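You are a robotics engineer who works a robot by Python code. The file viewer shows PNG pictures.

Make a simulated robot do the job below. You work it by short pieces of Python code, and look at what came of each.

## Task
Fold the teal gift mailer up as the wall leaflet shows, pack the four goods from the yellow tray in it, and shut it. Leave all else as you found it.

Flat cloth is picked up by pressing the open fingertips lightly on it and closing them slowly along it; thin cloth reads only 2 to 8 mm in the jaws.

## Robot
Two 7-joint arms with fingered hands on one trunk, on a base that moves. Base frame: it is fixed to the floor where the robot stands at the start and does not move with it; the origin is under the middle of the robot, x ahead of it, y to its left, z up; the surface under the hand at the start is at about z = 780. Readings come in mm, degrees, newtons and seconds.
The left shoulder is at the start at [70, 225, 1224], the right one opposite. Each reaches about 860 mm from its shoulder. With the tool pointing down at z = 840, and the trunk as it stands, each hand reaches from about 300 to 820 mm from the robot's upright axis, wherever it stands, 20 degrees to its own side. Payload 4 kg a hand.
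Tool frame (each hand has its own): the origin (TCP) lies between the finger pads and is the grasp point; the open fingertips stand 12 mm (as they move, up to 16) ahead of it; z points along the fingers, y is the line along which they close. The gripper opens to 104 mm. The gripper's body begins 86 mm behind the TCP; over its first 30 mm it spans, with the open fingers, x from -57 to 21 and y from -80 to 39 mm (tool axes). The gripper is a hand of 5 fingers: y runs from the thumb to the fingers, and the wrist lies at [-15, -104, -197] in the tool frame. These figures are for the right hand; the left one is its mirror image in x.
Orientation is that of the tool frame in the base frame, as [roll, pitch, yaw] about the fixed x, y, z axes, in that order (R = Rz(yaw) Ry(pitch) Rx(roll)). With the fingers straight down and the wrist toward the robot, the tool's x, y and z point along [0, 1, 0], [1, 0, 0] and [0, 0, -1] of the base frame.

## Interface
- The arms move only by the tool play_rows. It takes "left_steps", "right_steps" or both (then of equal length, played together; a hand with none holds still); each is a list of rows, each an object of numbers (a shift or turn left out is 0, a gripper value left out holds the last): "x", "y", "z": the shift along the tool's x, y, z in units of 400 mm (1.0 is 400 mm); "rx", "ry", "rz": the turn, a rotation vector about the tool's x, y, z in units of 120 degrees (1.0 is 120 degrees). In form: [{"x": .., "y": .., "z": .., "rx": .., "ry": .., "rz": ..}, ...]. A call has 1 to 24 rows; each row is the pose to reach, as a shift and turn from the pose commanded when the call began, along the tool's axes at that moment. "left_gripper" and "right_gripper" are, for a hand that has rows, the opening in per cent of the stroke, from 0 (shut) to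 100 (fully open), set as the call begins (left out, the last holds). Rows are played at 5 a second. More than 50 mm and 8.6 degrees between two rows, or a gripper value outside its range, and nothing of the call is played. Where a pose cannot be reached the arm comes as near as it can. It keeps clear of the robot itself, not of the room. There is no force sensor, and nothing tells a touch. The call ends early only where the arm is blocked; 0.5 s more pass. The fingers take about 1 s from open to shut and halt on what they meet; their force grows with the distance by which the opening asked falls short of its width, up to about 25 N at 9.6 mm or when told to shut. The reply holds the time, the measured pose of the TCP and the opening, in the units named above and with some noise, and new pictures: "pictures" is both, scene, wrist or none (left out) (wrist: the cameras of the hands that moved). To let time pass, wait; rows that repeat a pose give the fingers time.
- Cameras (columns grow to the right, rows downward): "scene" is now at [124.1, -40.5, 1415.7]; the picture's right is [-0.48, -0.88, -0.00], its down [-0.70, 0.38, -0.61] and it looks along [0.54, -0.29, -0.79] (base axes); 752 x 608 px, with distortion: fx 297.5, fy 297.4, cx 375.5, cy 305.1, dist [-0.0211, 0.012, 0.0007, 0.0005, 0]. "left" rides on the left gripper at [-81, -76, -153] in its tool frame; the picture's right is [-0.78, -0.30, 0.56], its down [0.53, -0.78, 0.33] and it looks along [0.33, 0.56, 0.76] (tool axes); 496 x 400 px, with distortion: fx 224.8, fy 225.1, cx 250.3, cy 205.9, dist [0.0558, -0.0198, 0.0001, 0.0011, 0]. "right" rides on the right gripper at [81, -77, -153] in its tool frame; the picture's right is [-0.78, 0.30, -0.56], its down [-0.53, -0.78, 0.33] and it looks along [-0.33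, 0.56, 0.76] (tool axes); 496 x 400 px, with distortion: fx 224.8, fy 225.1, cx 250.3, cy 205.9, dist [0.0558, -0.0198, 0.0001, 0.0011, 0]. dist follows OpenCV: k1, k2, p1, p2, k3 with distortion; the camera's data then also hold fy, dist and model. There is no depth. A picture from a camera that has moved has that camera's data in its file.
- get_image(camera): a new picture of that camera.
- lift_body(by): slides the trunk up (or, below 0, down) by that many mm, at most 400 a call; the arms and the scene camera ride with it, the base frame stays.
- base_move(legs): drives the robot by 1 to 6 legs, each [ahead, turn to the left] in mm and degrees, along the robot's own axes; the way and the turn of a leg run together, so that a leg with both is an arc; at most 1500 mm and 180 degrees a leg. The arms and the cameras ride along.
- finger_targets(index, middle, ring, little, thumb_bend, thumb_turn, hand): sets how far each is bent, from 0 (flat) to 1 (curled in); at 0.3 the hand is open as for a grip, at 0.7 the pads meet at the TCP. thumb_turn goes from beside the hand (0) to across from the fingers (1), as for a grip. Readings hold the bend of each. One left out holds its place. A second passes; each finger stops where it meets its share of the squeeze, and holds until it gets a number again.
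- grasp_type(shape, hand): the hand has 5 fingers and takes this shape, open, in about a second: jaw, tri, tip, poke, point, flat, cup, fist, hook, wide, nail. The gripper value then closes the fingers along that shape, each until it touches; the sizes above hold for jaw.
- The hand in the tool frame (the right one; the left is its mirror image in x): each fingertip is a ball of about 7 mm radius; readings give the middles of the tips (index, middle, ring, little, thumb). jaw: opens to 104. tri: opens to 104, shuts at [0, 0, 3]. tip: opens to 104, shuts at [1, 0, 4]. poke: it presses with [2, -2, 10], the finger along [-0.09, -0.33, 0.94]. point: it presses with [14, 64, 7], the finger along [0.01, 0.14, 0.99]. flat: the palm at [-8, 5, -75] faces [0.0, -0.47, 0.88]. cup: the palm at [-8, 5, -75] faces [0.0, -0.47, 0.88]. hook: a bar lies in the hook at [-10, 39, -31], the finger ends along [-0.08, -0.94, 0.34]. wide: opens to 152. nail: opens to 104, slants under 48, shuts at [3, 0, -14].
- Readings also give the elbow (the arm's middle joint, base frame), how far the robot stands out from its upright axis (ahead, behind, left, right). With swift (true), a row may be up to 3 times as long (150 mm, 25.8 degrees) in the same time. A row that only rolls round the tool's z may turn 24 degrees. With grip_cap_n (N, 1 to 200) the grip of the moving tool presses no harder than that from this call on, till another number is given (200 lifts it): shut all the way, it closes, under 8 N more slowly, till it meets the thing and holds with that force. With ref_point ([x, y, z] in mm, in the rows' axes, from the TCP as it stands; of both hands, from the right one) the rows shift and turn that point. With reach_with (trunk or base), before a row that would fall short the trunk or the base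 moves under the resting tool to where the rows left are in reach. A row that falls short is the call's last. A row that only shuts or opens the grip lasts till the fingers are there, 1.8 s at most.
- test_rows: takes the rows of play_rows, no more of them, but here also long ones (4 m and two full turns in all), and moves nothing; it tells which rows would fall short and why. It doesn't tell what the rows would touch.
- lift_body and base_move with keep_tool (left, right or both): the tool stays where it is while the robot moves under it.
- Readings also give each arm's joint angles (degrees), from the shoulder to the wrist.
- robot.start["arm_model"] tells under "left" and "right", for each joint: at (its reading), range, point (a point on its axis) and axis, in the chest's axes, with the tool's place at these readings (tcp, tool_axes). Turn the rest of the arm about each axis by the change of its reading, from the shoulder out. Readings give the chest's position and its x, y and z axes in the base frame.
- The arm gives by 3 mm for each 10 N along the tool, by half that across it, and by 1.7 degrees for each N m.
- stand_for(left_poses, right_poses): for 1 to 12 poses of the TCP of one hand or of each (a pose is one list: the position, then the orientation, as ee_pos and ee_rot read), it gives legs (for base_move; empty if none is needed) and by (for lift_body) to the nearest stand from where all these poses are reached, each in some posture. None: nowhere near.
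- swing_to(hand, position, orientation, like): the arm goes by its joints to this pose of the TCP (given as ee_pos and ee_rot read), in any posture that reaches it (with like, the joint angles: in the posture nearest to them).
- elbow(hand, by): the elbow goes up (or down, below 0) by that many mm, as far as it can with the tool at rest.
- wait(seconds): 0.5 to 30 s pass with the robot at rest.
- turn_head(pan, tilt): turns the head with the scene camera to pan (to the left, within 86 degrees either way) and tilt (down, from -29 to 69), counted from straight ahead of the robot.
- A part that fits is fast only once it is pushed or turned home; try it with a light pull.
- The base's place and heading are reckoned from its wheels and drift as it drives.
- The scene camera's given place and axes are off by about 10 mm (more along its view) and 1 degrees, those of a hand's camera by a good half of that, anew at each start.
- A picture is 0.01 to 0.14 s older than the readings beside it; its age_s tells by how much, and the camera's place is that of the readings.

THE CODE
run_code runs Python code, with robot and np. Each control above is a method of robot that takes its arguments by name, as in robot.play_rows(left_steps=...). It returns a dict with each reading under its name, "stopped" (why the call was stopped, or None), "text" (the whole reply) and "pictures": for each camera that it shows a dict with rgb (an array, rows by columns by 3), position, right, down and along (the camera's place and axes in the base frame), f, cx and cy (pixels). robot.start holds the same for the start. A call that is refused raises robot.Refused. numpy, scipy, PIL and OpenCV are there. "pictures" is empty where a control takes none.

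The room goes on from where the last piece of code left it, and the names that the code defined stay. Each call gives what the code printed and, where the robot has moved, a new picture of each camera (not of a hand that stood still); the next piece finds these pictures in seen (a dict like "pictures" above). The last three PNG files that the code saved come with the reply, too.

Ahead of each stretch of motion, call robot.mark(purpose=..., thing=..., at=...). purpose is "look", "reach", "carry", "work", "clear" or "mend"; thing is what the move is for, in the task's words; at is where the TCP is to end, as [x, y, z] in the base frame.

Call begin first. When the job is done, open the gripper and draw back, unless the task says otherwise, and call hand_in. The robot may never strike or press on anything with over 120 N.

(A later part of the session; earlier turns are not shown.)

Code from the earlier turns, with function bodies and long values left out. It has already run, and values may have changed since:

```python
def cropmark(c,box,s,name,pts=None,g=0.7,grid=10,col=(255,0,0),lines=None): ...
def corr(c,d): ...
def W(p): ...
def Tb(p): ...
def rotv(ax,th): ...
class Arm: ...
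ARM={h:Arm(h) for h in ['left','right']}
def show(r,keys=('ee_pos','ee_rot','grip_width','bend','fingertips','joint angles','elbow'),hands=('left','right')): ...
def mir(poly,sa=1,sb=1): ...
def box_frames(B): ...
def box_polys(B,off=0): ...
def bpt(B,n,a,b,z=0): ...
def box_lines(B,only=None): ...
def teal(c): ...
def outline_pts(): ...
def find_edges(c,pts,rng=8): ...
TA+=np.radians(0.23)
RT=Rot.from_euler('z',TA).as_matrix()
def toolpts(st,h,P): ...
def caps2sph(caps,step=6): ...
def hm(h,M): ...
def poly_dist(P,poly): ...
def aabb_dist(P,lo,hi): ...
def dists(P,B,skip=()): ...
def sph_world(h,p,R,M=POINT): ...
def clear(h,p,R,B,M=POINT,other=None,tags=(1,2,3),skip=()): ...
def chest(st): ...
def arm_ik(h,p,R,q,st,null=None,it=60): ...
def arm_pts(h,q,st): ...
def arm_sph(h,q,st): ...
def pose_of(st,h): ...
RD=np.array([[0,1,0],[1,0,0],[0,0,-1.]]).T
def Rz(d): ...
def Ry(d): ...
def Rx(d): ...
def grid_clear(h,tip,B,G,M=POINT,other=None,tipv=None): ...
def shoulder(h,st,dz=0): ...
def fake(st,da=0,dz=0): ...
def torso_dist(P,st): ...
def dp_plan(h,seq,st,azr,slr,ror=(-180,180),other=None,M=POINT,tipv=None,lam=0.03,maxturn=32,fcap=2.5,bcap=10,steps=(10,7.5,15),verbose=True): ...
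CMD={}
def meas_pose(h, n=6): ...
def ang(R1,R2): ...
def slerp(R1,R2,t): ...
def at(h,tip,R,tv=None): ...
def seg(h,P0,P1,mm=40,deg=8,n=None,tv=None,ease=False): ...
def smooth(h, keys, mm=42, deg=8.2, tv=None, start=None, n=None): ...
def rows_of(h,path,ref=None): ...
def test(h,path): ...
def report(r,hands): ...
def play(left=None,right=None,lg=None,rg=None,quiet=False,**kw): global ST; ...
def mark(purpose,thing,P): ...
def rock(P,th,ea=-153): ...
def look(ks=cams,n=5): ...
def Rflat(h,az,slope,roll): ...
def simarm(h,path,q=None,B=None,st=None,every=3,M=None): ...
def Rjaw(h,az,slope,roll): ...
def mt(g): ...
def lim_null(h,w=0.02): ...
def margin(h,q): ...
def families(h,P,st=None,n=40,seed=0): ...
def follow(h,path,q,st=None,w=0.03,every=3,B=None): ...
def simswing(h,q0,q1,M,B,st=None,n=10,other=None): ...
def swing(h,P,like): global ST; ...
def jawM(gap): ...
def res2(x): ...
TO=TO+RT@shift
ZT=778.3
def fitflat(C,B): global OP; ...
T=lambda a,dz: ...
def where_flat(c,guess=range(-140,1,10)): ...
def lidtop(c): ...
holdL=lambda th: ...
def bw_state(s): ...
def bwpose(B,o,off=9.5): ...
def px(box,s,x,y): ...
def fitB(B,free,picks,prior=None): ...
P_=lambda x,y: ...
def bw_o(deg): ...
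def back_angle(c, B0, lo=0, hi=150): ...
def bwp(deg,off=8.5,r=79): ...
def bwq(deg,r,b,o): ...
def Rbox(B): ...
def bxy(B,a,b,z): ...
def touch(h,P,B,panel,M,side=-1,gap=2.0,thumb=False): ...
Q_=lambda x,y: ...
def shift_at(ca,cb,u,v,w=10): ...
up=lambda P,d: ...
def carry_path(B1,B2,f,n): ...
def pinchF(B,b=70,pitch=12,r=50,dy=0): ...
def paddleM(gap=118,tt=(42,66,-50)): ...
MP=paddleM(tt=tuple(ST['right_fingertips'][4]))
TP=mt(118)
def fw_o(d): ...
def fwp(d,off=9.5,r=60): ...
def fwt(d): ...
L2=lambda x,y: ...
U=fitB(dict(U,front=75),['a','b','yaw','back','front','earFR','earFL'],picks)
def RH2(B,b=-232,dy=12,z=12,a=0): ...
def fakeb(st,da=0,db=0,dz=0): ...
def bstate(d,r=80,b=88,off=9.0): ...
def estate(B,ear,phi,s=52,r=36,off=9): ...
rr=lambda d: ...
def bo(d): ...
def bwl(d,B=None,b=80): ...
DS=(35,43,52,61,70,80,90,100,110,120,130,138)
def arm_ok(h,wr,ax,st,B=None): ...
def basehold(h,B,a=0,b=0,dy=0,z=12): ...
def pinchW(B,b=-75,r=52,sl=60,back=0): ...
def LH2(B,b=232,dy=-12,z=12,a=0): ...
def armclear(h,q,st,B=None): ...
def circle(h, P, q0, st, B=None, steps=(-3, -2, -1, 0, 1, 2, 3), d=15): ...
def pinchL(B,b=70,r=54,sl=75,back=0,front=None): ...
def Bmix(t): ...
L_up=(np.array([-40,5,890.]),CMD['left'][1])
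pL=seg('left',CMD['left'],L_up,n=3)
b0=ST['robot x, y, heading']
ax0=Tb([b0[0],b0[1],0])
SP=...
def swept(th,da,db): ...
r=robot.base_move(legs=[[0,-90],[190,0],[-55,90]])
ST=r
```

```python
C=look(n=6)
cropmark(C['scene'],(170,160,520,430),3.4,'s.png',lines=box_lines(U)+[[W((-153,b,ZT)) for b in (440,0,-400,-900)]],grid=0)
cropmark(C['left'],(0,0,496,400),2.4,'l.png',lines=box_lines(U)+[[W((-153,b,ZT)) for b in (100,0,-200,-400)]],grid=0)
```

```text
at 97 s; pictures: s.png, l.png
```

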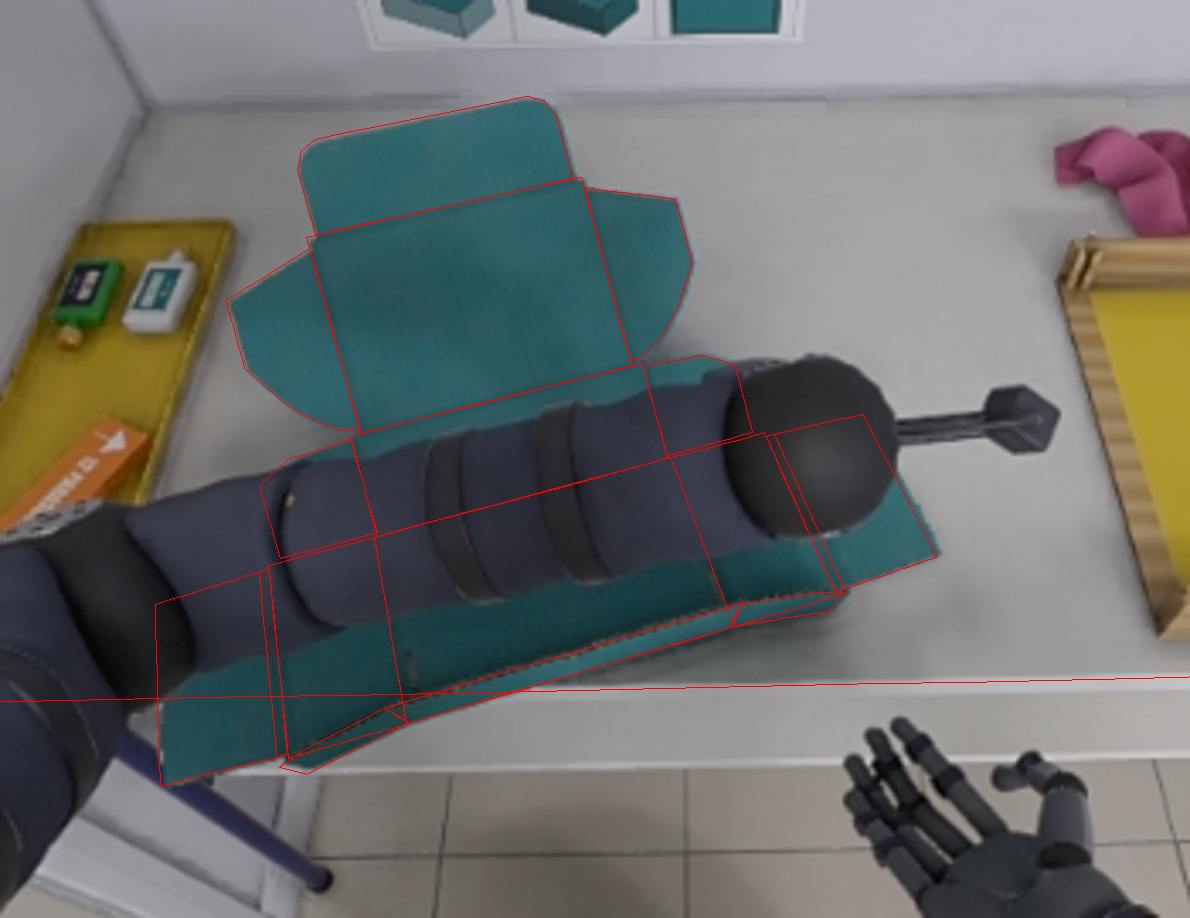

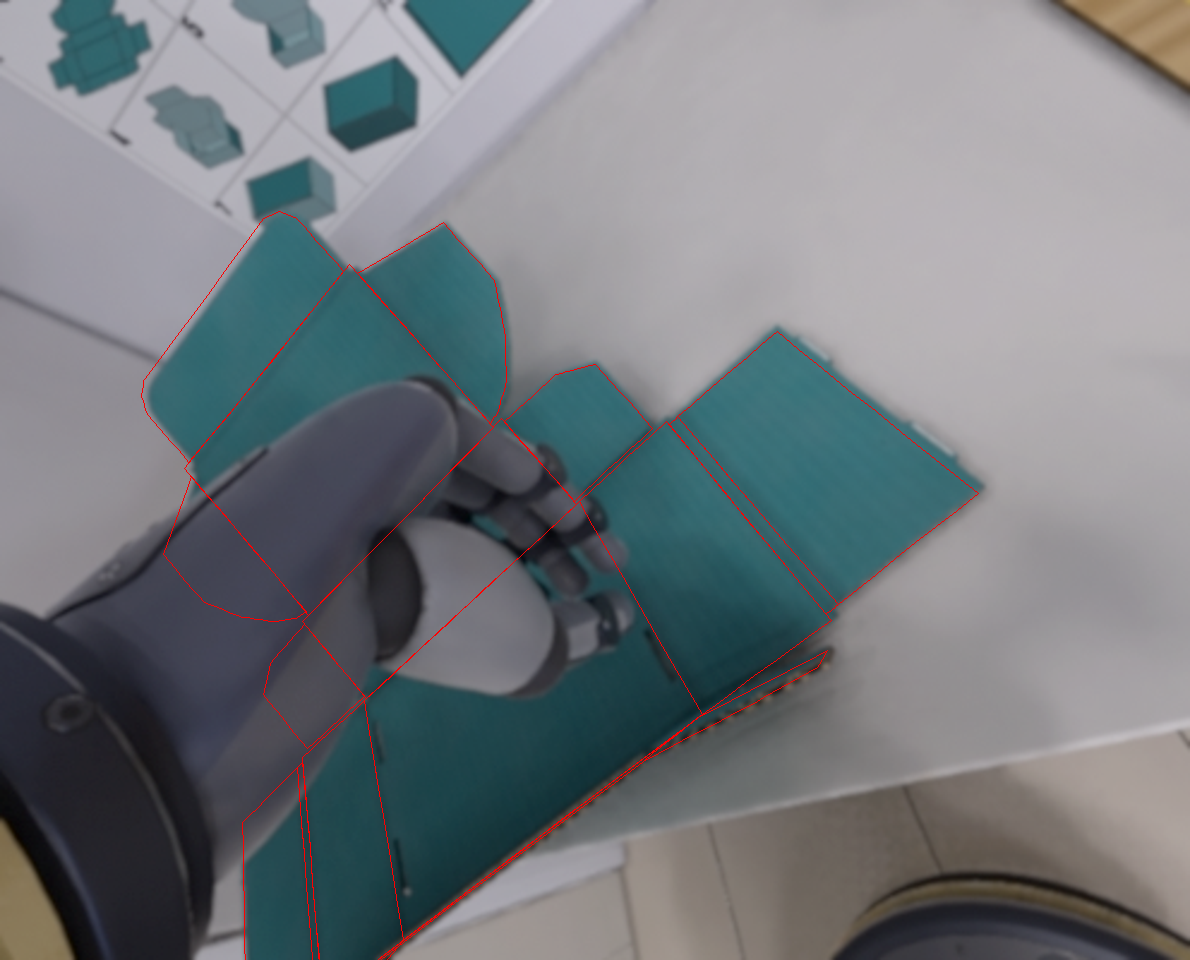

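```python
for h in ('left','right'):
    p,R,sd=meas_pose(h,8); print(h,p.round(1),pose_of(ST,h)[0].round(1),round(ang(R,pose_of(ST,h)[1]),2),sd.round(1)); CMD[h]=(p,R)
qL=np.array(ST['left_joint angles']); qR=np.array(ST['right_joint angles'])
B1=dict(U,a=-82,b=-45,yaw=-25)
kw=dict(b=40,sl=80,front=80)
PG=pinchL(U,**kw); PA=pinchL(U,back=50,**kw)
pL=smooth('left',[PA,PG])
pT=[pinchL(Bmix(t),**kw) for t in np.linspace(0,1,7)[1:]]
HL=LH2(B1,b=236,dy=-8)
pH=smooth('left',[pinchL(B1,back=45,**kw),(HL[0]+[-40,-40,95],HL[1]),(HL[0]+[0,0,25],HL[1])],start=pT[-1])
print('rows'); q,w=follow('left',pL,qL,every=2); q,w=follow('left',pT,q,every=2); q,w=follow('left',pH,q,every=2)
print('low'); circle('left',PA,[0,23,-52,133,-27,-99,64],ST,steps=(1,))
q,e=arm_ik('left',*PA,np.array([0,23,-45,133,-27,-95,60.]),ST)
q,w=follow('left',[PG]+pT,q,every=2); q,w=follow('left',pH,q,every=2)
```

```text
left [ -75.8 -155.8  889.5] [ -76.1 -155.4  889.4] 0.17 [0. 0. 0.]
right [-213.5 -236.7  879.9] [-215.1 -236.8  880.7] 0.21 [0. 0. 0.]
rows
   0 [  51.   14.  -78.  111.   16. -105.   87.] err 0.0 elbow [-219.  174. 1023.] (74, 'torso')
   2 [  48.   27.  -80.  127.   11. -106.   94.] err 0.0 elbow [-249.  248. 1022.] (83, 'handle')
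   4 [  40.   43.  -83.  141.   -1. -102.  100.] err 0.0 elbow [-308.  324. 1029.] (6, 'handle')
   6 [ 31.  43. -83. 133. -12. -93. 103.] err 0.0 elbow [-339.  327. 1008.] (3, 'handle')
   0 [ 31.  48. -82. 134. -11. -85.  99.] err 0.0 elbow [-349.  347. 1023.] (-17, 'handle')
   2 [ 33.  56. -81. 134.  -6. -66.  90.] err 0.0 elbow [-362.  379. 1057.] (-43, 'handle')
   4 [ 37.  62. -82. 130.   2. -48.  78.] err 0.0 elbow [-366.  397. 1087.] (-18, 'handle')
   5 [ 41.  63. -83. 128.   9. -40.  70.] err 0.0 elbow [-363.  401. 1099.] (-14, 'wall')
   0 [ 43.  66. -82. 132.  14. -41.  68.] err 0.0 elbow [-367.  409. 1113.] (-22, 'wall')
   2 [ 55.  69. -83. 126.  38. -40.  47.] err 0.0 elbow [-357.  415. 1146.] (-28, 'wall')
   4 [ 64.  65. -84. 111.  59. -41.  24.] err 0.0 elbow [-330.  405. 1155.] (-18, 'wall')
   6 [ 61.  61. -85.  95.  69. -35.   7.] err 0.0 elbow [-314.  392. 1139.] (-5, 'wall')
   7 [ 59.  59. -84.  90.  71. -32.   3.] err 0.0 elbow [-310.  386. 1127.] (1, 'wall')
low
    [ 13.  39. -60. 142. -15. -97.  83.] [-402.  310.  965.] [(26, 'handle'), (62, 'torso')]
    [ -1.  29. -45. 142. -21. -92.  68.] [-467.  267.  929.] [(51, 'torso'), (85, 'handle')]
    [-15.  12. -30. 142. -26. -83.  46.] [-545.  175.  905.] [(7, 'torso'), (188, 'handle')]
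   0 [ -7.  26. -42. 133. -24. -81.  68.] err 0.0 elbow [-495.  252.  922.] (46, 'torso')
   2 [ -5.  37. -39. 134. -11. -70.  62.] err 0.0 elbow [-484.  304.  951.] (51, 'handle')
   4 [ -1.  47. -40. 132.   4. -57.  54.] err 0.0 elbow [-461.  349.  988.] (-7, 'handle')
   6 [  8.  55. -44. 128.  22. -45.  42.] err 0.0 elbow [-430.  377. 1025.] (-47, 'handle')
   0 [ 10.  57. -43. 132.  25. -48.  43.] err 0.0 elbow [-427.  387. 1039.] (-57, 'handle')
   2 [ 23.  62. -45. 126.  43. -51.  30.] err 0.0 elbow [-394.  399. 1073.] (-30, 'handle')
   4 [ 35.  59. -48. 111.  57. -54.  13.] err 0.0 elbow [-356.  389. 1080.] (-23, 'handle')
   6 [ 37.  55. -50.  95.  63. -49.  -2.] err 0.0 elbow [-342.  376. 1068.] (-32, 'handle')
   7 [ 36.  53. -50.  90.  64. -46.  -6.] err 0.0 elbow [-339.  370. 1060.] (-34, 'handle')
at 97 s; pictures: none, as the robot has not moved
```

```python
def pinchV(B,b=40,r=54,back=0,tilt=0,dy=0):
    R=Rz(B['yaw']+dy)@Rx(tilt)@RD
    return (bpt(B,'front',-74.5-r,b)-R[:,2]*(back+3),R)
for tilt in (0,):
  for b in (30,70):
    kw=dict(b=b,tilt=tilt)
    PG=pinchV(U,**kw); PA=pinchV(U,back=48,**kw)
    pT=[pinchV(Bmix(t),**kw) for t in np.linspace(0,1,7)[1:]]
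    pH=smooth('left',[pinchV(B1,back=45,**kw),(HL[0]+[-40,-40,95],HL[1]),(HL[0]+[0,0,25],HL[1])],start=pT[-1])
    print('==',kw,PA[0].round()); circle('left',PA,[0,23,-40,133,-27,-99,64],ST,steps=(1,),d=10)
    q,e=arm_ik('left',*PA,np.array([-8,14,-30,135,-30,-95,50.]),ST)
    q,w=follow('left',[PA,PG]+pT,q,every=3); q,w=follow('left',pH,q,every=3)
```

```text
== {'b': 30, 'tilt': 0} [-163.   -0.  882.]
    [  17.   24.  -52.  134.   -7. -112.   67.] [-373.  237.  933.] [(63, 'torso'), (106, 'handle')]
    [   7.   15.  -42.  134.  -17. -110.   53.] [-422.  190.  905.] [(36, 'torso'), (154, 'handle')]
    [  -3.    2.  -32.  134.  -28. -103.   36.] [-476.  119.  893.] [(-4, 'torso'), (213, 'handle')]
   0 [  -1.    5.  -34.  134.  -26. -104.   39.] err 0.0 elbow [-466.  133.  893.] (7, 'torso')
   3 [ -7.  14. -30. 132. -13. -89.  34.] err 0.0 elbow [-495.  185.  900.] (29, 'torso')
   6 [ -3.  25. -27. 131.   9. -80.  22.] err 0.0 elbow [-472.  250.  921.] (58, 'torso')
   7 [ -1.  29. -27. 130.  17. -77.  17.] err 0.0 elbow [-459.  270.  931.] (68, 'torso')
   0 [  3.  30. -27. 133.  19. -82.  18.] err 0.0 elbow [-443.  272.  933.] (70, 'torso')
   3 [ 14.  40. -21. 119.  42. -76.   7.] err 0.0 elbow [-391.  320.  977.] (12, 'handle')
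   6 [ 22.  41. -22.  96.  54. -64. -13.] err 0.0 elbow [-362.  328.  996.] (2, 'handle')
   7 [ 22.  40. -23.  90.  55. -61. -17.] err 0.0 elbow [-360.  322.  992.] (8, 'handle')
== {'b': 70, 'tilt': 0} [-175.   38.  882.]
    [  12.   31.  -47.  139.   -4. -109.   67.] [-399.  275.  943.] [(67, 'handle'), (75, 'torso')]
    [   3.   22.  -37.  139.  -12. -107.   53.] [-442.  228.  914.] [(51, 'torso'), (121, 'handle')]
    [  -6.    8.  -27.  139.  -22. -102.   36.] [-491.  155.  895.] [(15, 'torso'), (190, 'handle')]
   0 [  -5.   10.  -29.  139.  -21. -103.   39.] err 0.0 elbow [-484.  167.  897.] (21, 'torso')
   3 [ -9.  20. -24. 134.  -7. -86.  34.] err 0.0 elbow [-506.  220.  911.] (44, 'torso')
   6 [ -3.  31. -22. 130.  17. -76.  20.] err 0.0 elbow [-472.  282.  937.] (69, 'handle')
   7 [ -0.  35. -23. 127.  24. -73.  15.] err 0.0 elbow [-456.  298.  947.] (47, 'handle')
   0 [  3.  36. -23. 131.  26. -77.  17.] err 0.0 elbow [-443.  303.  952.] (38, 'handle')
   3 [ 16.  42. -21. 117.  45. -73.   5.] err 0.0 elbow [-387.  332.  988.] (-1, 'handle')
   6 [ 23.  42. -24.  95.  54. -63. -12.] err 0.0 elbow [-360.  330.  999.] (0, 'handle')
   7 [ 23.  41. -24.  90.  55. -60. -16.] err 0.0 elbow [-359.  326.  996.] (4, 'handle')
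at 97 s; pictures: none, as the robot has not moved
```

```python
kw=dict(b=30)
PG=pinchV(U,**kw); PA=pinchV(U,back=60,**kw)
qA,e=arm_ik('left',*PA,np.array([5,13,-40,134,-19,-109,50.]),ST); print(qA.round(),e)
simswing('left',qL,qA,jawM(16),U,n=8,other=sph_world('right',*CMD['right'],MP))
HL=LH2(B1,b=236,dy=-8); oL=sph_world('left',*HL,jawM(118))
def bstR(B,d,r,b,off=10):
    Bx=dict(B,back=d); return Bx,bpt(Bx,'back',74.5+r,b,-off)
seq=[bstR(B1,34.4,135,-200,22),bstR(B1,34.4,130,-140,18),bstR(B1,34.4,125,-80,10)]+[bstR(B1,d,rr(d),-78) for d in (52,70,90,108,124,138)]
par=dp_plan('right',seq,ST,(50,130),(-37.5,45),(90,196),other=oL,M=MP,tipv=TP,steps=(7.5,7.5,15))
```

```text
[   6.   12.  -40.  135.  -19. -111.   49.] 0.0006595570893875022
  0.0 [ -76. -155.  890.] (52.5, 'earFR', 1) (124, 'earFL')
  0.1 [ -90. -153.  892.] (50.5, 'earFR', 1) (103, 'earFL')
  0.2 [-102. -146.  894.] (49.7, 'front', 1) (88, 'earFL')
  0.4 [-111. -134.  897.] (51.2, 'front', 1) (82, 'earFL')
  0.5 [-119. -117.  898.] (53.0, 'front', 1) (85, 'earFL')
  0.6 [-128.  -94.  899.] (53.6, 'front', 1) (95, 'earFL')
  0.8 [-137.  -67.  898.] (53.1, 'front', 1) (110, 'earFL')
  0.9 [-149.  -35.  896.] (51.9, 'front', 1) (127, 'earFL')
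  1.0 [-163.   -0.  894.] (48.3, 'front', 1) (145, 'earFL')
cost 3.3
   [ 87.5 -22.5 165. ] finger 27.4 body 29.6 arm 27 sw 60 [  13. -310.  837.]
   [ 87.5 -30.  165. ] finger 14.8 body 29.2 arm 20 sw 70 [  33. -253.  838.]
   [ 87.5 -30.  165. ] finger 6.7 body 13.2 arm 23 sw 80 [  50. -195.  841.]
   [102.5 -22.5 165. ] finger 4.4 body 18.8 arm 28 sw 80 [  15. -177.  852.]
   [110. -15. 165.] finger 2.6 body 28.8 arm 30 sw 80 [ -14. -163.  851.]
   [117.5   0.  165. ] finger 3.0 body 37.6 arm 34 sw 80 [ -38. -151.  849.]
   [125.    7.5 180. ] finger 4.3 body 60.2 arm 21 sw 80 [ -57. -143.  845.]
   [125.    7.5 180. ] finger 3.2 body 68.0 arm 23 sw 80 [ -72. -136.  837.]
   [125.    7.5 180. ] finger 2.1 body 63.5 arm 25 sw 80 [ -82. -131.  827.]
at 97 s; pictures: none, as the robot has not moved
```

```python
def boR(d): return (np.interp(d,[35,52,70,90,108,138],[112,124,132,138,141,141]),np.interp(d,[35,52,70,90,108,138],[-30,-22,-13,-2,6,16]),np.interp(d,[35,70,138],[165,160,160]))
def bwr(B,d,r=None,b=-78,off=10,dsl=0):
    az,sl,ro=boR(d); Bx=dict(B,back=d)
    return at('right',bpt(Bx,'back',74.5+(rr(d) if r is None else r),b,-off),Rjaw('right',az+B['yaw'],sl+dsl,ro),TP)
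E0=bwr(B1,34.4,138,-215,24,6); E1=bwr(B1,34.4,130,-140,18,2)
pR=smooth('right',[(np.array([-170,-330,905.]),slerp(CMD['right'][1],E0[1],0.45)),E0],tv=TP)
print(len(pR),E0[0].round())
q,w=follow('right',pR,qR,every=2,B=U); print(w)
for P in pR: print(P[0].round(),clear('right',*P,U,MP,tags=(0,1,2,3))[:1],[clear('right',*P,Bmix(t),MP,tags=(0,1,2,3))[0] for t in (0.5,1)])
stroke=[E1]+[bwr(B1,d) for d in DS]
q,w=follow('right',stroke,q,every=1); print(w)
for d,P in zip((34.4,)+DS,stroke): print(d,clear('right',*P,dict(B1,back=d),MP,other=oL,tags=(0,))[:1],clear('right',*P,dict(B1,back=d),MP,other=oL)[:2])
```

```text
9 [   4. -353.  890.]
   0 [-46.  26.  -5. 133.  54. -22. 141.] err 0.0 elbow [-684. -474. 1003.] (61, 'torso')
   2 [-17.  78. -42. 123.  56.  19. 165.] err 0.0 elbow [-494. -654. 1143.] (141, 'torso')
   4 [  74.   74. -133.  106.   42.   39.  171.] err 58.6 elbow [-389. -648. 1181.] (99, 'rackF')
   6 [  87.   52. -146.   83.   48.   61.  171.] err 136.2 elbow [-276. -590. 1195.] (46, 'rackF')
   8 [  79.   38. -146.   55.   50.   76.  171.] err 153.1 elbow [-225. -531. 1155.] (51, 'rackF')
-152.11029215960423
[-210. -262.  888.] [(60.3, 'table', 0)] [(36.0, 'earFR', 0), (27.1, 'inR', 1)]
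[-200. -295.  897.] [(61.4, 'table', 1)] [(55.3, 'inR', 1), (38.1, 'inR', 1)]
[-184. -319.  904.] [(40.4, 'rackF', 2)] [(40.4, 'rackF', 2), (40.4, 'rackF', 2)]
[-165. -332.  905.] [(17.1, 'rackF', 2)] [(17.1, 'rackF', 2), (17.1, 'rackF', 2)]
[-136. -340.  904.] [(11.6, 'rackF', 1)] [(11.6, 'rackF', 1), (11.6, 'rackF', 1)]
[ -99. -346.  902.] [(-2.0, 'rackF', 2)] [(-2.0, 'rackF', 2), (-2.0, 'rackF', 2)]
[ -61. -350.  899.] [(-2.4, 'rackF', 2)] [(-2.4, 'rackF', 2), (-2.4, 'rackF', 2)]
[ -23. -352.  894.] [(15.2, 'rackF', 2)] [(15.2, 'rackF', 2), (15.2, 'rackF', 2)]
[   4. -353.  890.] [(23.0, 'rack0', 1)] [(23.0, 'rack0', 1), (23.0, 'rack0', 1)]
   0 [  77.   30. -146.   53.   57.   75.  171.] err 139.8 elbow [-204. -492. 1139.] (51, 'rack0')
   1 [  76.   23. -146.   52.   62.   72.  171.] err 132.9 elbow [-189. -458. 1132.] (46, 'rack0')
   2 [  80.   24. -146.   57.   57.   70.  171.] err 145.1 elbow [-184. -461. 1156.] (73, 'rack0')
   3 [  84.   24. -146.   61.   52.   68.  171.] err 159.0 elbow [-179. -459. 1177.] (101, 'rack0')
   4 [  89.   24. -146.   67.   48.   64.  171.] err 167.5 elbow [-177. -460. 1199.] (108, 'torso')
   5 [  92.   23. -146.   71.   45.   60.  171.] err 175.0 elbow [-175. -457. 1217.] (108, 'torso')
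   6 [  97.   22. -146.   77.   42.   55.  171.] err 196.8 elbow [-174. -452. 1244.] (107, 'torso')
   7 [ 101.   21. -146.   82.   41.   50.  171.] err 218.5 elbow [-173. -443. 1268.] (104, 'torso')
   8 [ 105.   19. -146.   88.   41.   45.  171.] err 233.3 elbow [-173. -434. 1289.] (102, 'torso')
   9 [ 108.   17. -146.   92.   42.   40.  171.] err 243.6 elbow [-174. -423. 1306.] (99, 'torso')
   10 [ 110.   16. -146.   96.   44.   35.  171.] err 243.9 elbow [-175. -415. 1316.] (97, 'torso')
   11 [ 111.   14. -146.   99.   46.   30.  171.] err 240.6 elbow [-175. -406. 1324.] (95, 'torso')
   12 [ 112.   12. -146.  101.   48.   27.  171.] err 235.7 elbow [-174. -397. 1327.] (93, 'torso')
-242.94475716902355
34.4 [(6.8, 'dustR', 0)] [(14.7, 'dustR', 1), (24.7, 'table', 1)]
35 [(-1.3, 'lid', 0)] [(6.5, 'lid', 1), (7.4, 'dustR', 1)]
43 [(-2.6, 'lid', 0)] [(5.1, 'dustR', 1), (5.1, 'lid', 1)]
52 [(-3.5, 'lid', 0)] [(4.1, 'lid', 1), (4.5, 'earBR', 1)]
61 [(-4.3, 'lid', 0)] [(2.7, 'earBR', 1), (3.1, 'back', 1)]
70 [(-4.8, 'back', 0)] [(2.5, 'earBR', 1), (2.6, 'back', 1)]
80 [(-5.3, 'back', 0)] [(1.9, 'back', 1), (2.0, 'earBR', 1)]
90 [(-5.4, 'back', 0)] [(1.6, 'back', 1), (2.5, 'earBR', 1)]
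100 [(-5.5, 'back', 0)] [(1.2, 'back', 1), (2.6, 'earBR', 1)]
110 [(-5.3, 'back', 0)] [(0.8, 'back', 1), (2.9, 'earBR', 1)]
120 [(-5.4, 'back', 0)] [(0.1, 'back', 1), (2.5, 'earBR', 1)]
130 [(-5.1, 'back', 0)] [(-0.4, 'back', 1), (2.5, 'earBR', 1)]
138 [(-4.7, 'back', 0)] [(-0.6, 'back', 1), (2.8, 'earBR', 1)]
at 97 s; pictures: none, as the robot has not moved
```

```python
print([clear('right',*CMD['right'],Bmix(t),MP,tags=(0,1,2,3))[0] for t in np.linspace(0,1,9)])
EU=(E0[0]+[-10,-10,50],E0[1])
for q_ in families('right',EU)[:6]: print('   ',q_.round(),arm_pts('right',q_,ST)[1].round())
qE,e=arm_ik('right',*EU,np.array([30,45,-20,55,110,-75,65.]),ST); print(qE.round(),e)
simswing('right',qR,qE,MP,B1,n=10)
q,w=follow('right',[E0]+stroke,qE,every=2); print(w)
```

```text
[(57.1, 'table', 0), (57.1, 'table', 0), (48.8, 'earFR', 0), (34.4, 'earFR', 0), (21.4, 'earFR', 0), (12.9, 'earFR', 0), (10.3, 'earFR', 0), (12.1, 'earFR', 0), (19.9, 'earFR', 0)]
    [  36.   53.  -52.   65.  -30.   70. -121.] [-349. -588. 1060.]
    [  23.   40.  -16.   65.  -59.   82. -108.] [-364. -541.  995.]
    [ 22.  33.  -4.  65. 110. -88.  75.] [-361. -512.  973.]
    [  80.   52. -131.   65. -156.  -69.   30.] [-275. -586. 1172.]
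[ 24.  40. -17.  65. 122. -81.  72.] 0.0017196959620020451
  0.0 [-215. -235.  881.] (21.6, 'inR', 1) (187, 'inR')
  0.1 [-203. -221.  844.] (-9.3, 'inR', 1) (152, 'inR')
  0.2 [-189. -212.  813.] (-12.9, 'inR', 2) (124, 'inR')
  0.3 [-173. -210.  792.] (-12.1, 'inR', 2) (106, 'inR')
  0.4 [-155. -215.  779.] (-14.2, 'inR', 2) (89, 'rackF')
  0.5 [-133. -227.  778.] (-23.1, 'rackF', 3) (46, 'rackF')
  0.6 [-108. -244.  788.] (-27.4, 'table', 2) (9, 'rackF')
  0.7 [ -82. -266.  809.] (-26.4, 'rackF', 2) (-8, 'rackF')
  0.8 [ -54. -294.  843.] (-18.1, 'table', 1) (8, 'rackF')
  0.9 [ -28. -326.  887.] (12.1, 'rackF', 2) (33, 'rackF')
  1.0 [  -6. -363.  940.] (53.0, 'rackF', 1) (66, 'rackF')
   0 [ 27.  34. -18.  53. 118. -84.  64.] err 0.0 elbow [-342. -514.  984.] (22, 'rackF')
   2 [ 30.  19. -19.  51. 114. -76.  65.] err 0.0 elbow [-308. -439.  963.] (13, 'rackF')
   4 [ 32.  22. -24.  59. 108. -81.  69.] err 0.0 elbow [-304. -451.  970.] (45, 'rackF')
   6 [ 32.  25. -29.  68. 102. -81.  72.] err 0.0 elbow [-307. -464.  975.] (70, 'rackF')
   8 [ 34.  27. -36.  78.  96. -80.  78.] err 0.0 elbow [-302. -477.  986.] (85, 'torso')
   10 [ 36.  30. -42.  87.  90. -78.  84.] err 0.0 elbow [-300. -488.  994.] (90, 'torso')
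   12 [ 36.  32. -47.  94.  83. -75.  91.] err 0.0 elbow [-302. -496.  998.] (92, 'torso')
   13 [ 36.  32. -49.  96.  80. -74.  93.] err 0.0 elbow [-302. -497.  999.] (93, 'torso')
31.323850657028643
at 97 s; pictures: none, as the robot has not moved
```

```python
def fkT(h,q,st=None):
    c,Rc=chest(ST if st is None else st); p,R,_,_=ARM[h].fk(np.array(q,float)); return (Rc@p+c,Rc@R)
def evalpath(h,path,q,M,Bs,other=None,every=2,tags=(0,1,2,3)):
    q,w=follow(h,path,q,every=every)
    cl=[min(clear(h,*P,Bx,M,other=other,tags=tags)[0] for Bx in Bs) for P in path]
    print('n',len(path),'margin %.0f'%w,'hand',min(cl),int(np.argmin([c[0] for c in cl]))); return q
E0=bwr(B1,34.4,138,-205,24,6)
V1=(np.array([-150,-255,925.]),Rjaw('right',52,-8,174)); V2=(np.array([-55,-300,925.]),Rjaw('right',76,-16,168))
pR=smooth('right',[V1,V2,E0],tv=TP)
q=evalpath('right',pR,qR,MP,[U,Bmix(.5),B1],every=1)
q,w=follow('right',stroke,q,every=3); print(w)
```

```text
0 [-44.  17.  -5. 135.  44. -32. 142.] err 0.0 elbow [-688. -423.  981.] (39, 'torso')
   1 [-38.  21.  -2. 136.  51. -41. 139.] err 0.0 elbow [-656. -448.  967.] (50, 'torso')
   2 [-30.  26.   1. 134.  58. -47. 135.] err 0.0 elbow [-616. -476.  957.] (62, 'torso')
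   3 [-23.  32.   1. 128.  70. -49. 127.] err 0.0 elbow [-575. -507.  958.] (76, 'torso')
   4 [-15.  37.  -2. 117.  86. -51. 113.] err 0.0 elbow [-531. -530.  962.] (86, 'torso')
   5 [ -4.  38.  -4. 105.  98. -58. 100.] err 0.0 elbow [-483. -534.  960.] (88, 'torso')
   6 [  7.  36.  -6.  90. 105. -68.  88.] err 0.0 elbow [-433. -526.  959.] (69, 'rackF')
   7 [ 17.  32.  -9.  70. 110. -79.  75.] err 0.0 elbow [-382. -509.  962.] (39, 'rackF')
   8 [ 26.  30. -11.  53. 110. -86.  66.] err 0.0 elbow [-339. -496.  973.] (23, 'rackF')
n 9 margin 8 hand (19.0, 'earFR', 0) 0
   0 [ 28.  23. -12.  52. 110. -83.  66.] err 0.0 elbow [-324. -460.  962.] (10, 'rackF')
   3 [ 31.  20. -19.  59. 103. -83.  70.] err 0.0 elbow [-305. -440.  965.] (43, 'rackF')
   6 [ 32.  24. -29.  74.  96. -82.  75.] err 0.0 elbow [-308. -463.  974.] (78, 'torso')
   9 [ 34.  29. -39.  87.  88. -80.  84.] err 0.0 elbow [-303. -482.  988.] (87, 'torso')
   12 [ 35.  31. -47.  96.  79. -76.  93.] err 0.0 elbow [-305. -493.  994.] (90, 'torso')
31.961256343761022
at 97 s; pictures: none, as the robot has not moved
```

```python
mark('reach','front wall of the teal gift mailer',PG)
swing('left',PA,qA)
E0=bwr(B1,34.4,138,-212,24,6); pR=smooth('right',[V1,V2,E0],tv=TP)
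play(left=seg('left',PA,PG,n=3,ease=True),right=pR[:3],lg=25)
C=look(n=3)
cropmark(C['left'],(0,0,496,400),2,'l.png',lines=box_lines(U),grid=0)
```

```text
stopped: None t 99.0 chest z 1223.3
  left tcp [-163.6    0.9  893.9] off [-0.4  1.3 -0.5] 0.2 deg w 6.0 idx [-153.    -2.2  889.5] thumb [-173.3   -1.8  891. ] elbow [-431.  168.  899.] 
     q [5.2, 11.4, -38.2, 135.8, -19.6, -110.5, 47.2] bend [0.69, 0.69, 0.68, 0.68, 0.68, 1.0]
stopped: None t 100.7 chest z 1223.3
  left tcp [-164.1   -1.4  834.2] off [-0.9 -1.  -0.2] 0.2 deg w 38.8 idx [-137.2    0.6  829.6] thumb [-189.8   -9.2  832. ] elbow [-465.  185.  898.] 
     q [-1.0, 14.4, -38.7, 129.0, -20.6, -98.2, 52.2] bend [0.55, 0.56, 0.55, 0.55, 0.55, 1.0]
  right tcp [-162.7 -252.6  925.2] off [-1.4 -0.9  2.4] 0.3 deg w 49.3 idx [-147.4 -250.5  869. ] thumb [-159.8 -312.7  879.3] elbow [-597. -534.  984.] 
     q [-30.0, 36.9, -5.0, 134.6, 54.7, -38.0, 145.1] bend [0.3, 0.3, 0.26, 0.3, 1.0, 0.2]
at 101 s; pictures: scene, right, left, l.png
```

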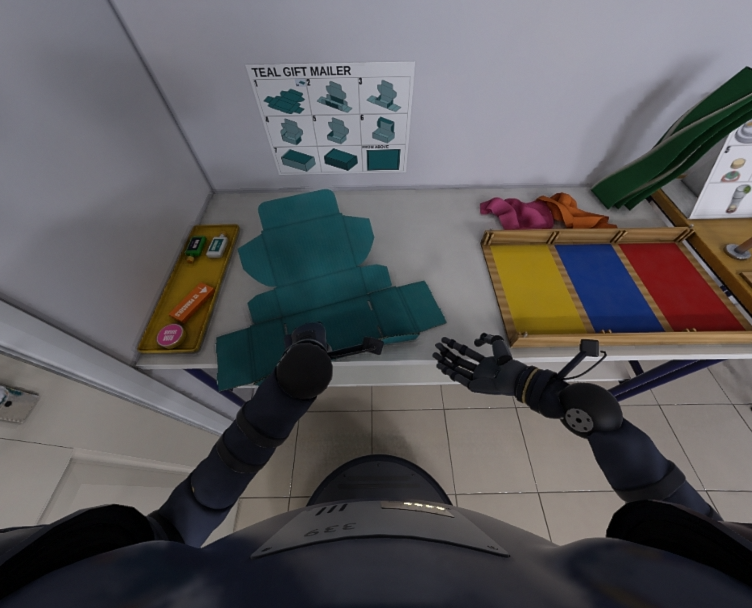

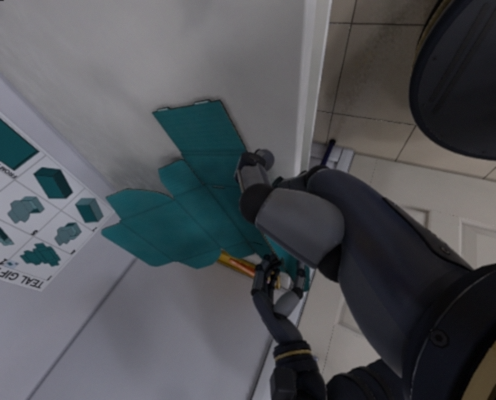

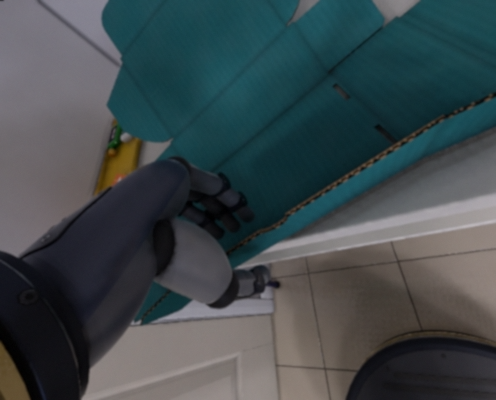

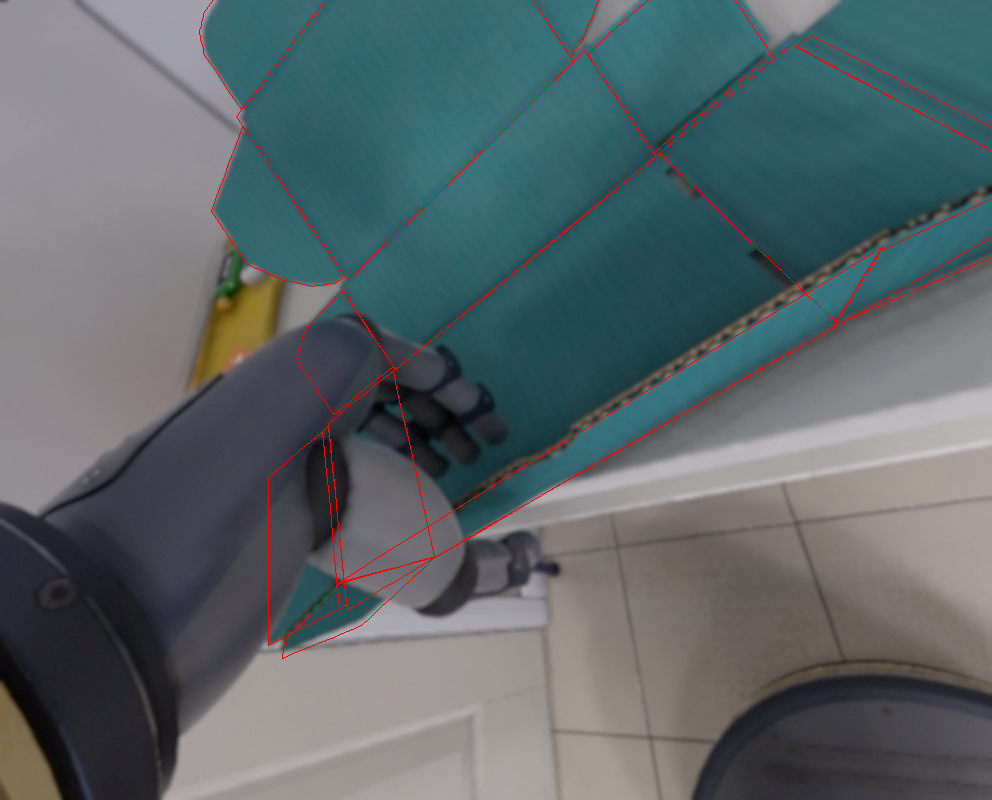

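```python
qR=np.array(ST['right_joint angles']); qL=np.array(ST['left_joint angles'])
Cfree=C
pT=[pinchV(Bmix(t),**kw) for t in (0.1,0.28,0.47,0.66,0.85,1.0)]
q,w=follow('right',pR[3:],qR,every=1); q,w=follow('left',pT,qL,every=5)
print(test('right',pR[3:]))
mark('work','teal gift mailer',pT[-1])
play(left=[PG],lg=0)
play(left=pT,right=pR[3:])
C=look(n=4)
cropmark(C['scene'],(200,170,550,440),3.4,'s.png',lines=box_lines(B1),grid=0)
cropmark(C['left'],(0,0,496,400),2.4,'l.png',lines=box_lines(B1),grid=0)
cropmark(C['right'],(0,0,496,400),2.4,'r.png',lines=box_lines(B1),grid=0)
```

```text
0 [-22.  45.  -7. 127.  71. -36. 133.] err 0.0 elbow [-555. -563.  996.] (100, 'torso')
   1 [-12.  48. -11. 117.  93. -39. 113.] err 0.0 elbow [-513. -577. 1002.] (107, 'torso')
   2 [ -2.  46. -12. 104. 105. -50.  98.] err 0.0 elbow [-474. -567.  989.] (89, 'rackF')
   3 [  8.  41. -13.  89. 112. -63.  85.] err 0.0 elbow [-430. -548.  978.] (68, 'rackF')
   4 [ 18.  36. -14.  70. 115. -76.  74.] err 0.0 elbow [-383. -525.  973.] (39, 'rackF')
   5 [ 26.  32. -15.  53. 115. -85.  65.] err 0.0 elbow [-341. -507.  980.] (22, 'rackF')
   0 [ -2.  16. -38. 130. -18. -96.  49.] err 0.0 elbow [-469.  194.  902.] (34, 'torso')
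   5 [  4.  36. -34. 130.  18. -74.  24.] err 0.0 elbow [-439.  299.  950.] (42, 'handle')
every row is in reach
stopped: None t 102.8 chest z 1223.3
  left tcp [-163.8   -1.7  834.2] off [-0.5 -1.3 -0.2] 0.2 deg w 0.6 idx [-156.9   -5.3  830.1] thumb [-174.9   -4.6  831.1] elbow [-469.  184.  899.] 
     q [-1.0, 14.3, -38.7, 129.0, -20.6, -98.2, 52.2] bend [0.7, 0.7, 0.71, 0.71, 0.69, 1.0]
stopped: None t 104.5 chest z 1223.4
  left tcp [-149.1   20.2  835.4] off [-0.   0.9  1. ] 0.3 deg w 0.0 idx [-143.3   11.6  831.3] thumb [-155.5   18.3  833.5] elbow [-438.  298.  954.] 
     q [3.9, 36.3, -33.7, 129.9, 18.2, -73.9, 25.0] bend [0.69, 0.72, 0.73, 0.72, 0.71, 1.0]
  right tcp [   3.4 -350.7  893.6] off [-1.9 -0.5  3.3] 0.5 deg w 49.3 idx [  25.  -326.8  845.1] thumb [  50.3 -385.8  845.8] elbow [-344. -516.  981.] 
     q [26.1, 33.7, -17.0, 54.7, 117.2, -83.7, 64.8] bend [0.3, 0.3, 0.26, 0.3, 1.0, 0.2]
at 105 s; pictures: scene, right, left, s.png, l.png, r.png
```

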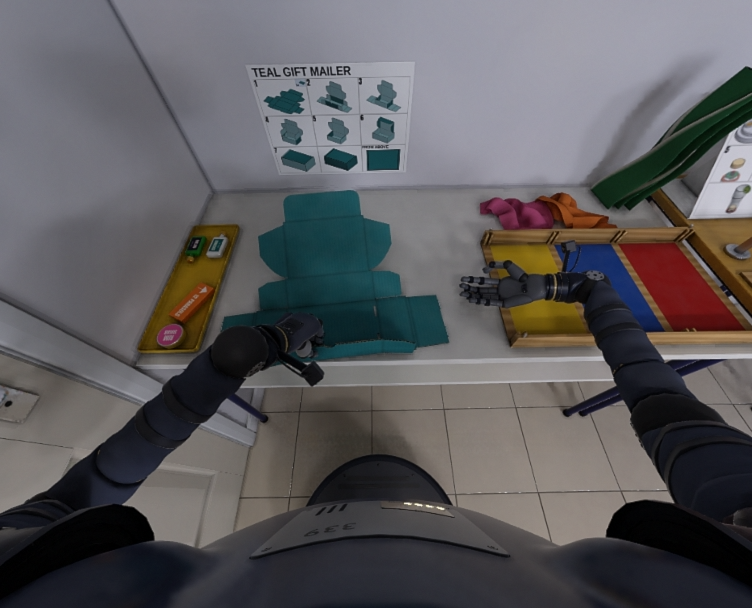

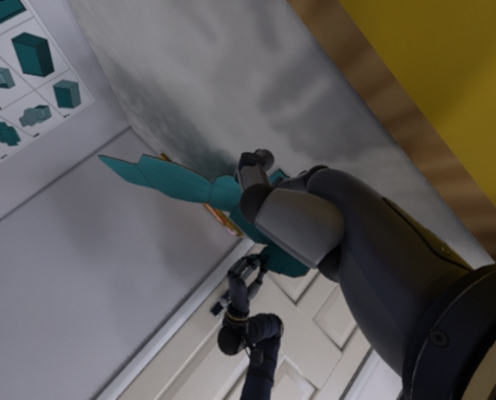

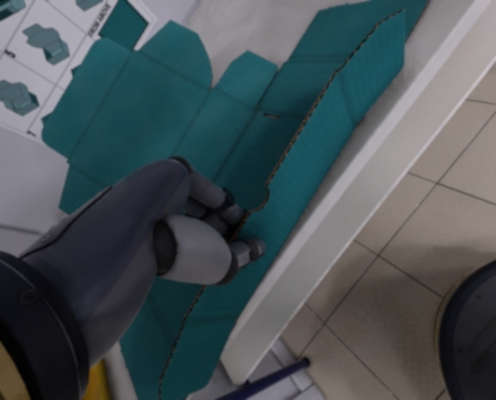

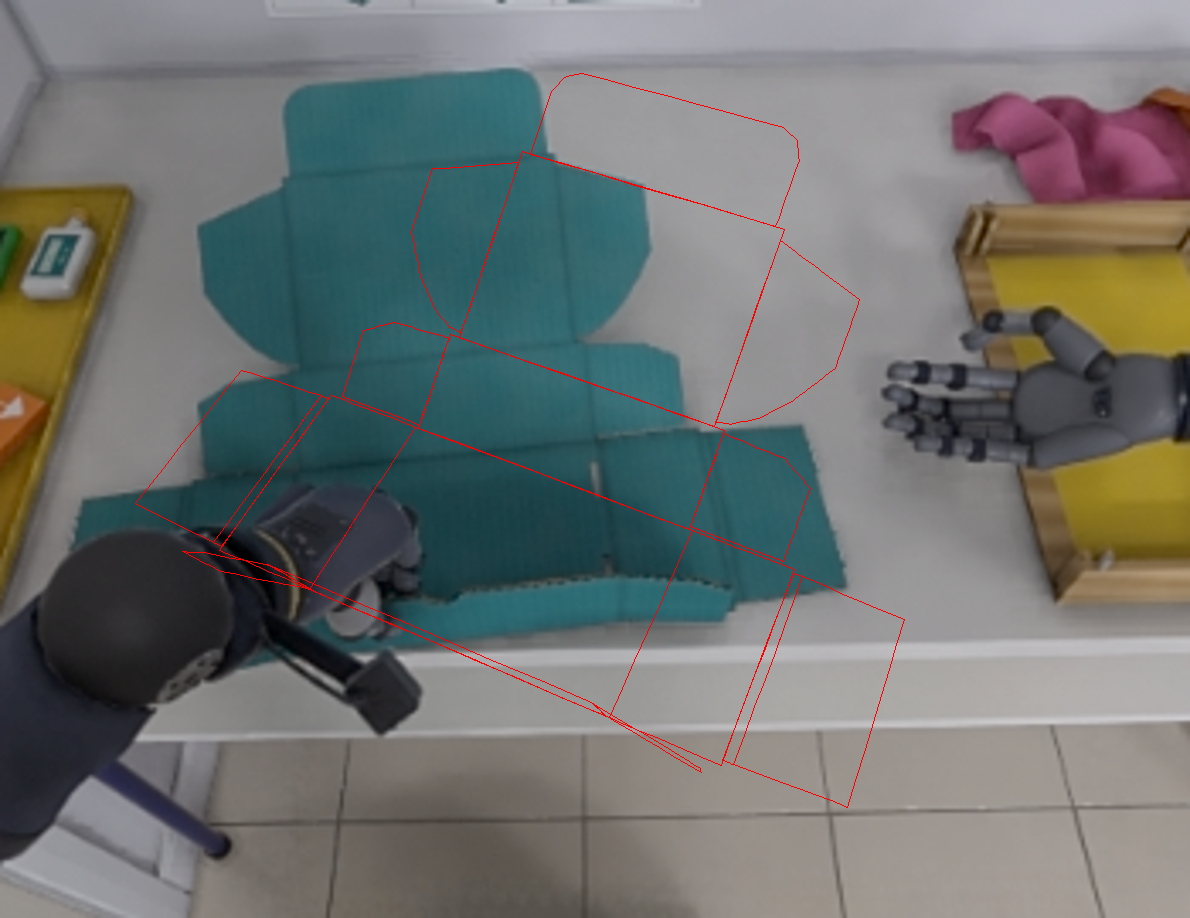

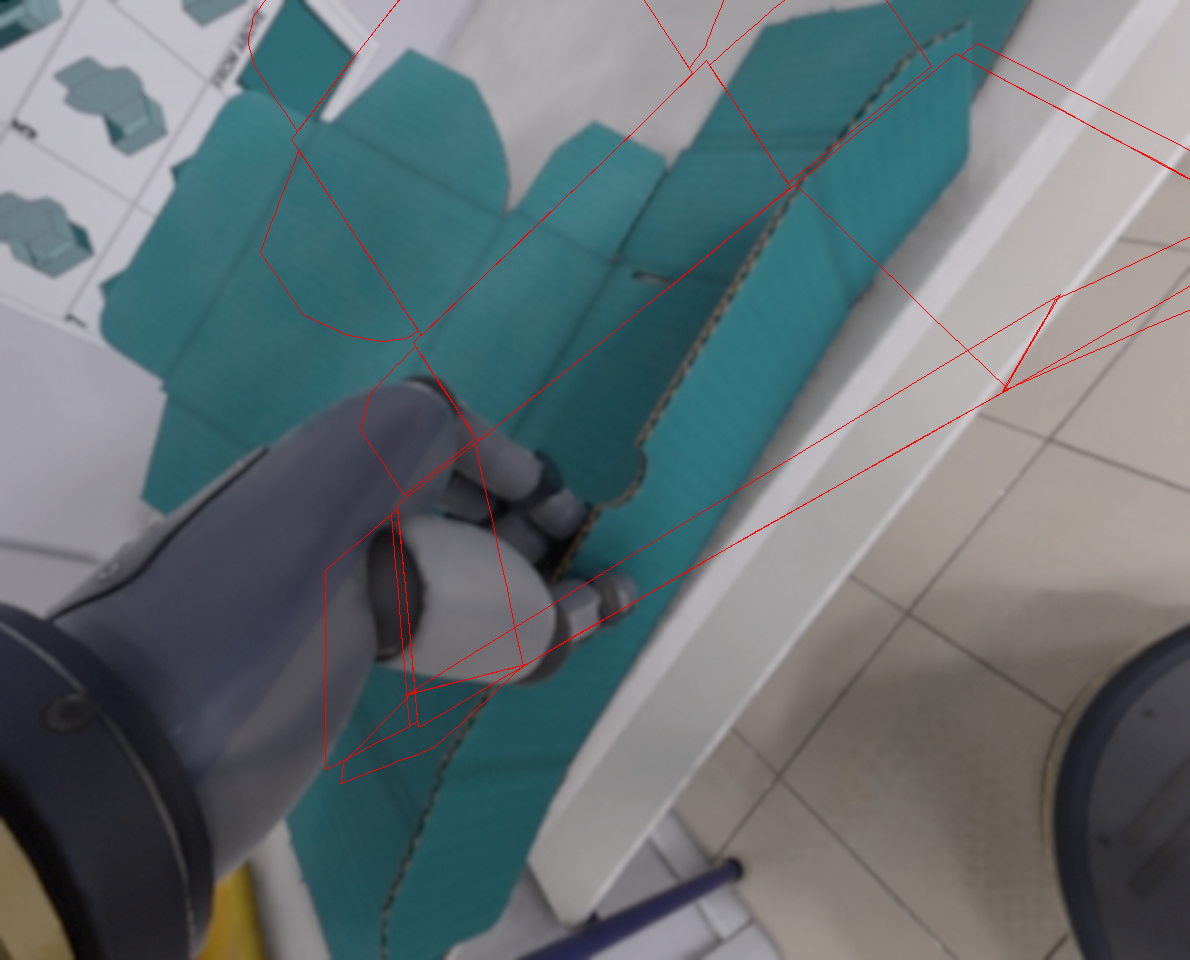

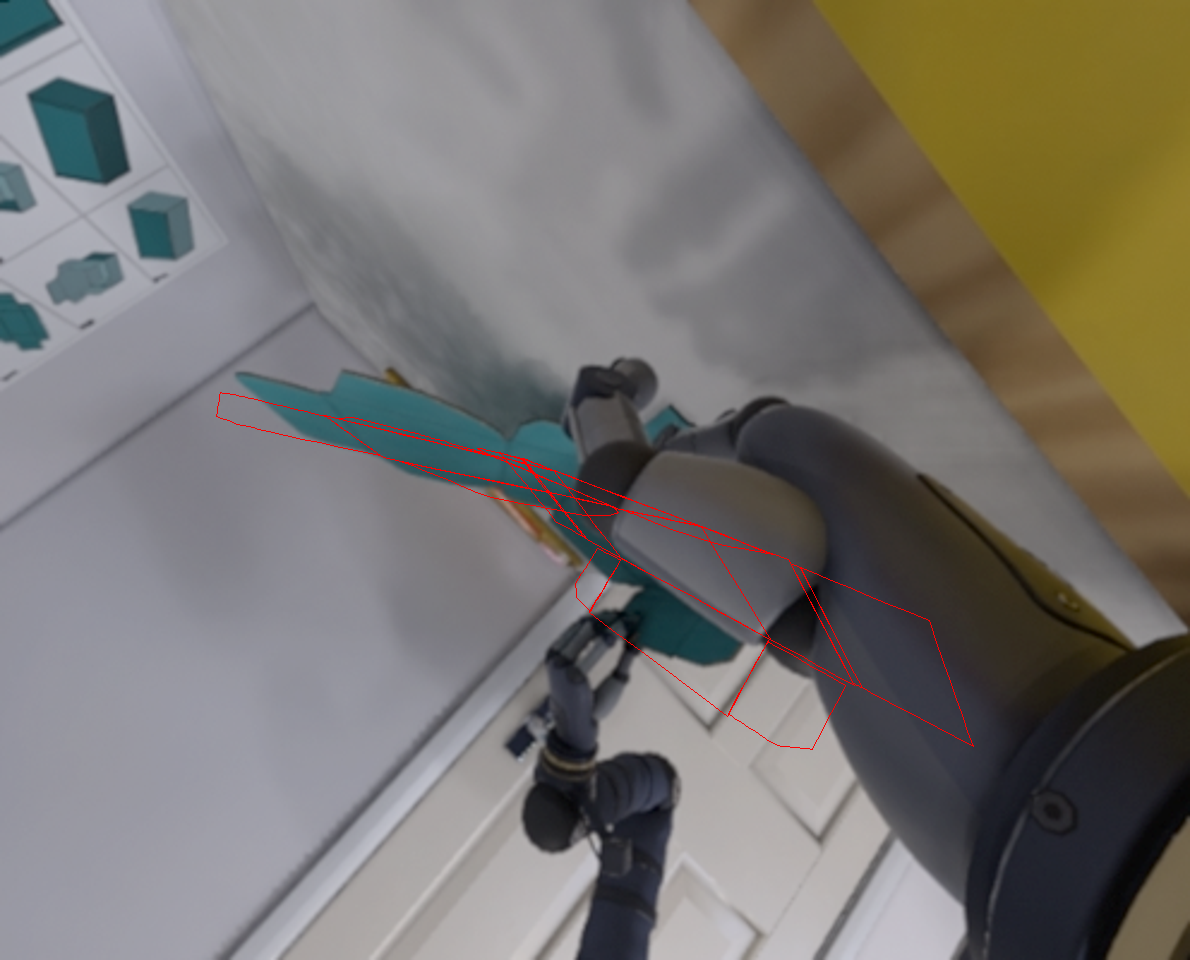

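```python
def Pc(x0,y0,s): return lambda x,y: np.array([x/s+x0-0.5,y/s+y0-0.5])
S_=Pc(200,170,3.4)
picks=[(C['scene'],'inR',(67.5,-268.5),S_(803,426)),(C['scene'],'inR',(-67.5,-268.5),S_(847,586)),(C['scene'],'inL',(67.5,268.5),S_(82,499)),
(C['scene'],'dustR',(265,-168),S_(644,182)),(C['scene'],'dustL',(265,168),S_(197,227)),(C['scene'],'earBR',(131,-180),S_(678,355)),(C['scene'],'earBL',(131,180),S_(198,406)),
(C['scene'],'front',(-149,-111),S_(622,578)),(C['scene'],'earFR',(-131,-180),S_(733,592)),
(C['left'],'earBR',(77,-180),Q_(667,162)),(C['left'],'earBR',(131,-180),Q_(594,121)),(C['left'],'dustR',(265,-168),Q_(409,48)),(C['left'],'earFR',(-131,-180),Q_(969,24)),(C['left'],'base',(74.5,-113),Q_(615,261))]
U=fitB(dict(U,a=-65,b=-10,yaw=4),['a','b','yaw','back','front','earFR'],picks)
cropmark(C['scene'],(200,170,550,440),3.4,'s.png',lines=box_lines(U),grid=0)
print('pinch in box',(CMD['left'][0]-[U['a'],U['b'],ZT])@Rbox(U))
```

```text
{'a': -66.0, 'b': -9.2, 'yaw': 5.9, 'back': 32.3, 'front': 85.5, 'earFR': -7.9, 'earFL': -10.9} res [0.7 1.1 1.  0.1 0.9 0.2 0.6 1.3 1.1 1.7 1.1 0.4 1.2 0.9]
pinch in box [-79.64  36.93  56.1 ]
at 105 s; pictures: s.png
```

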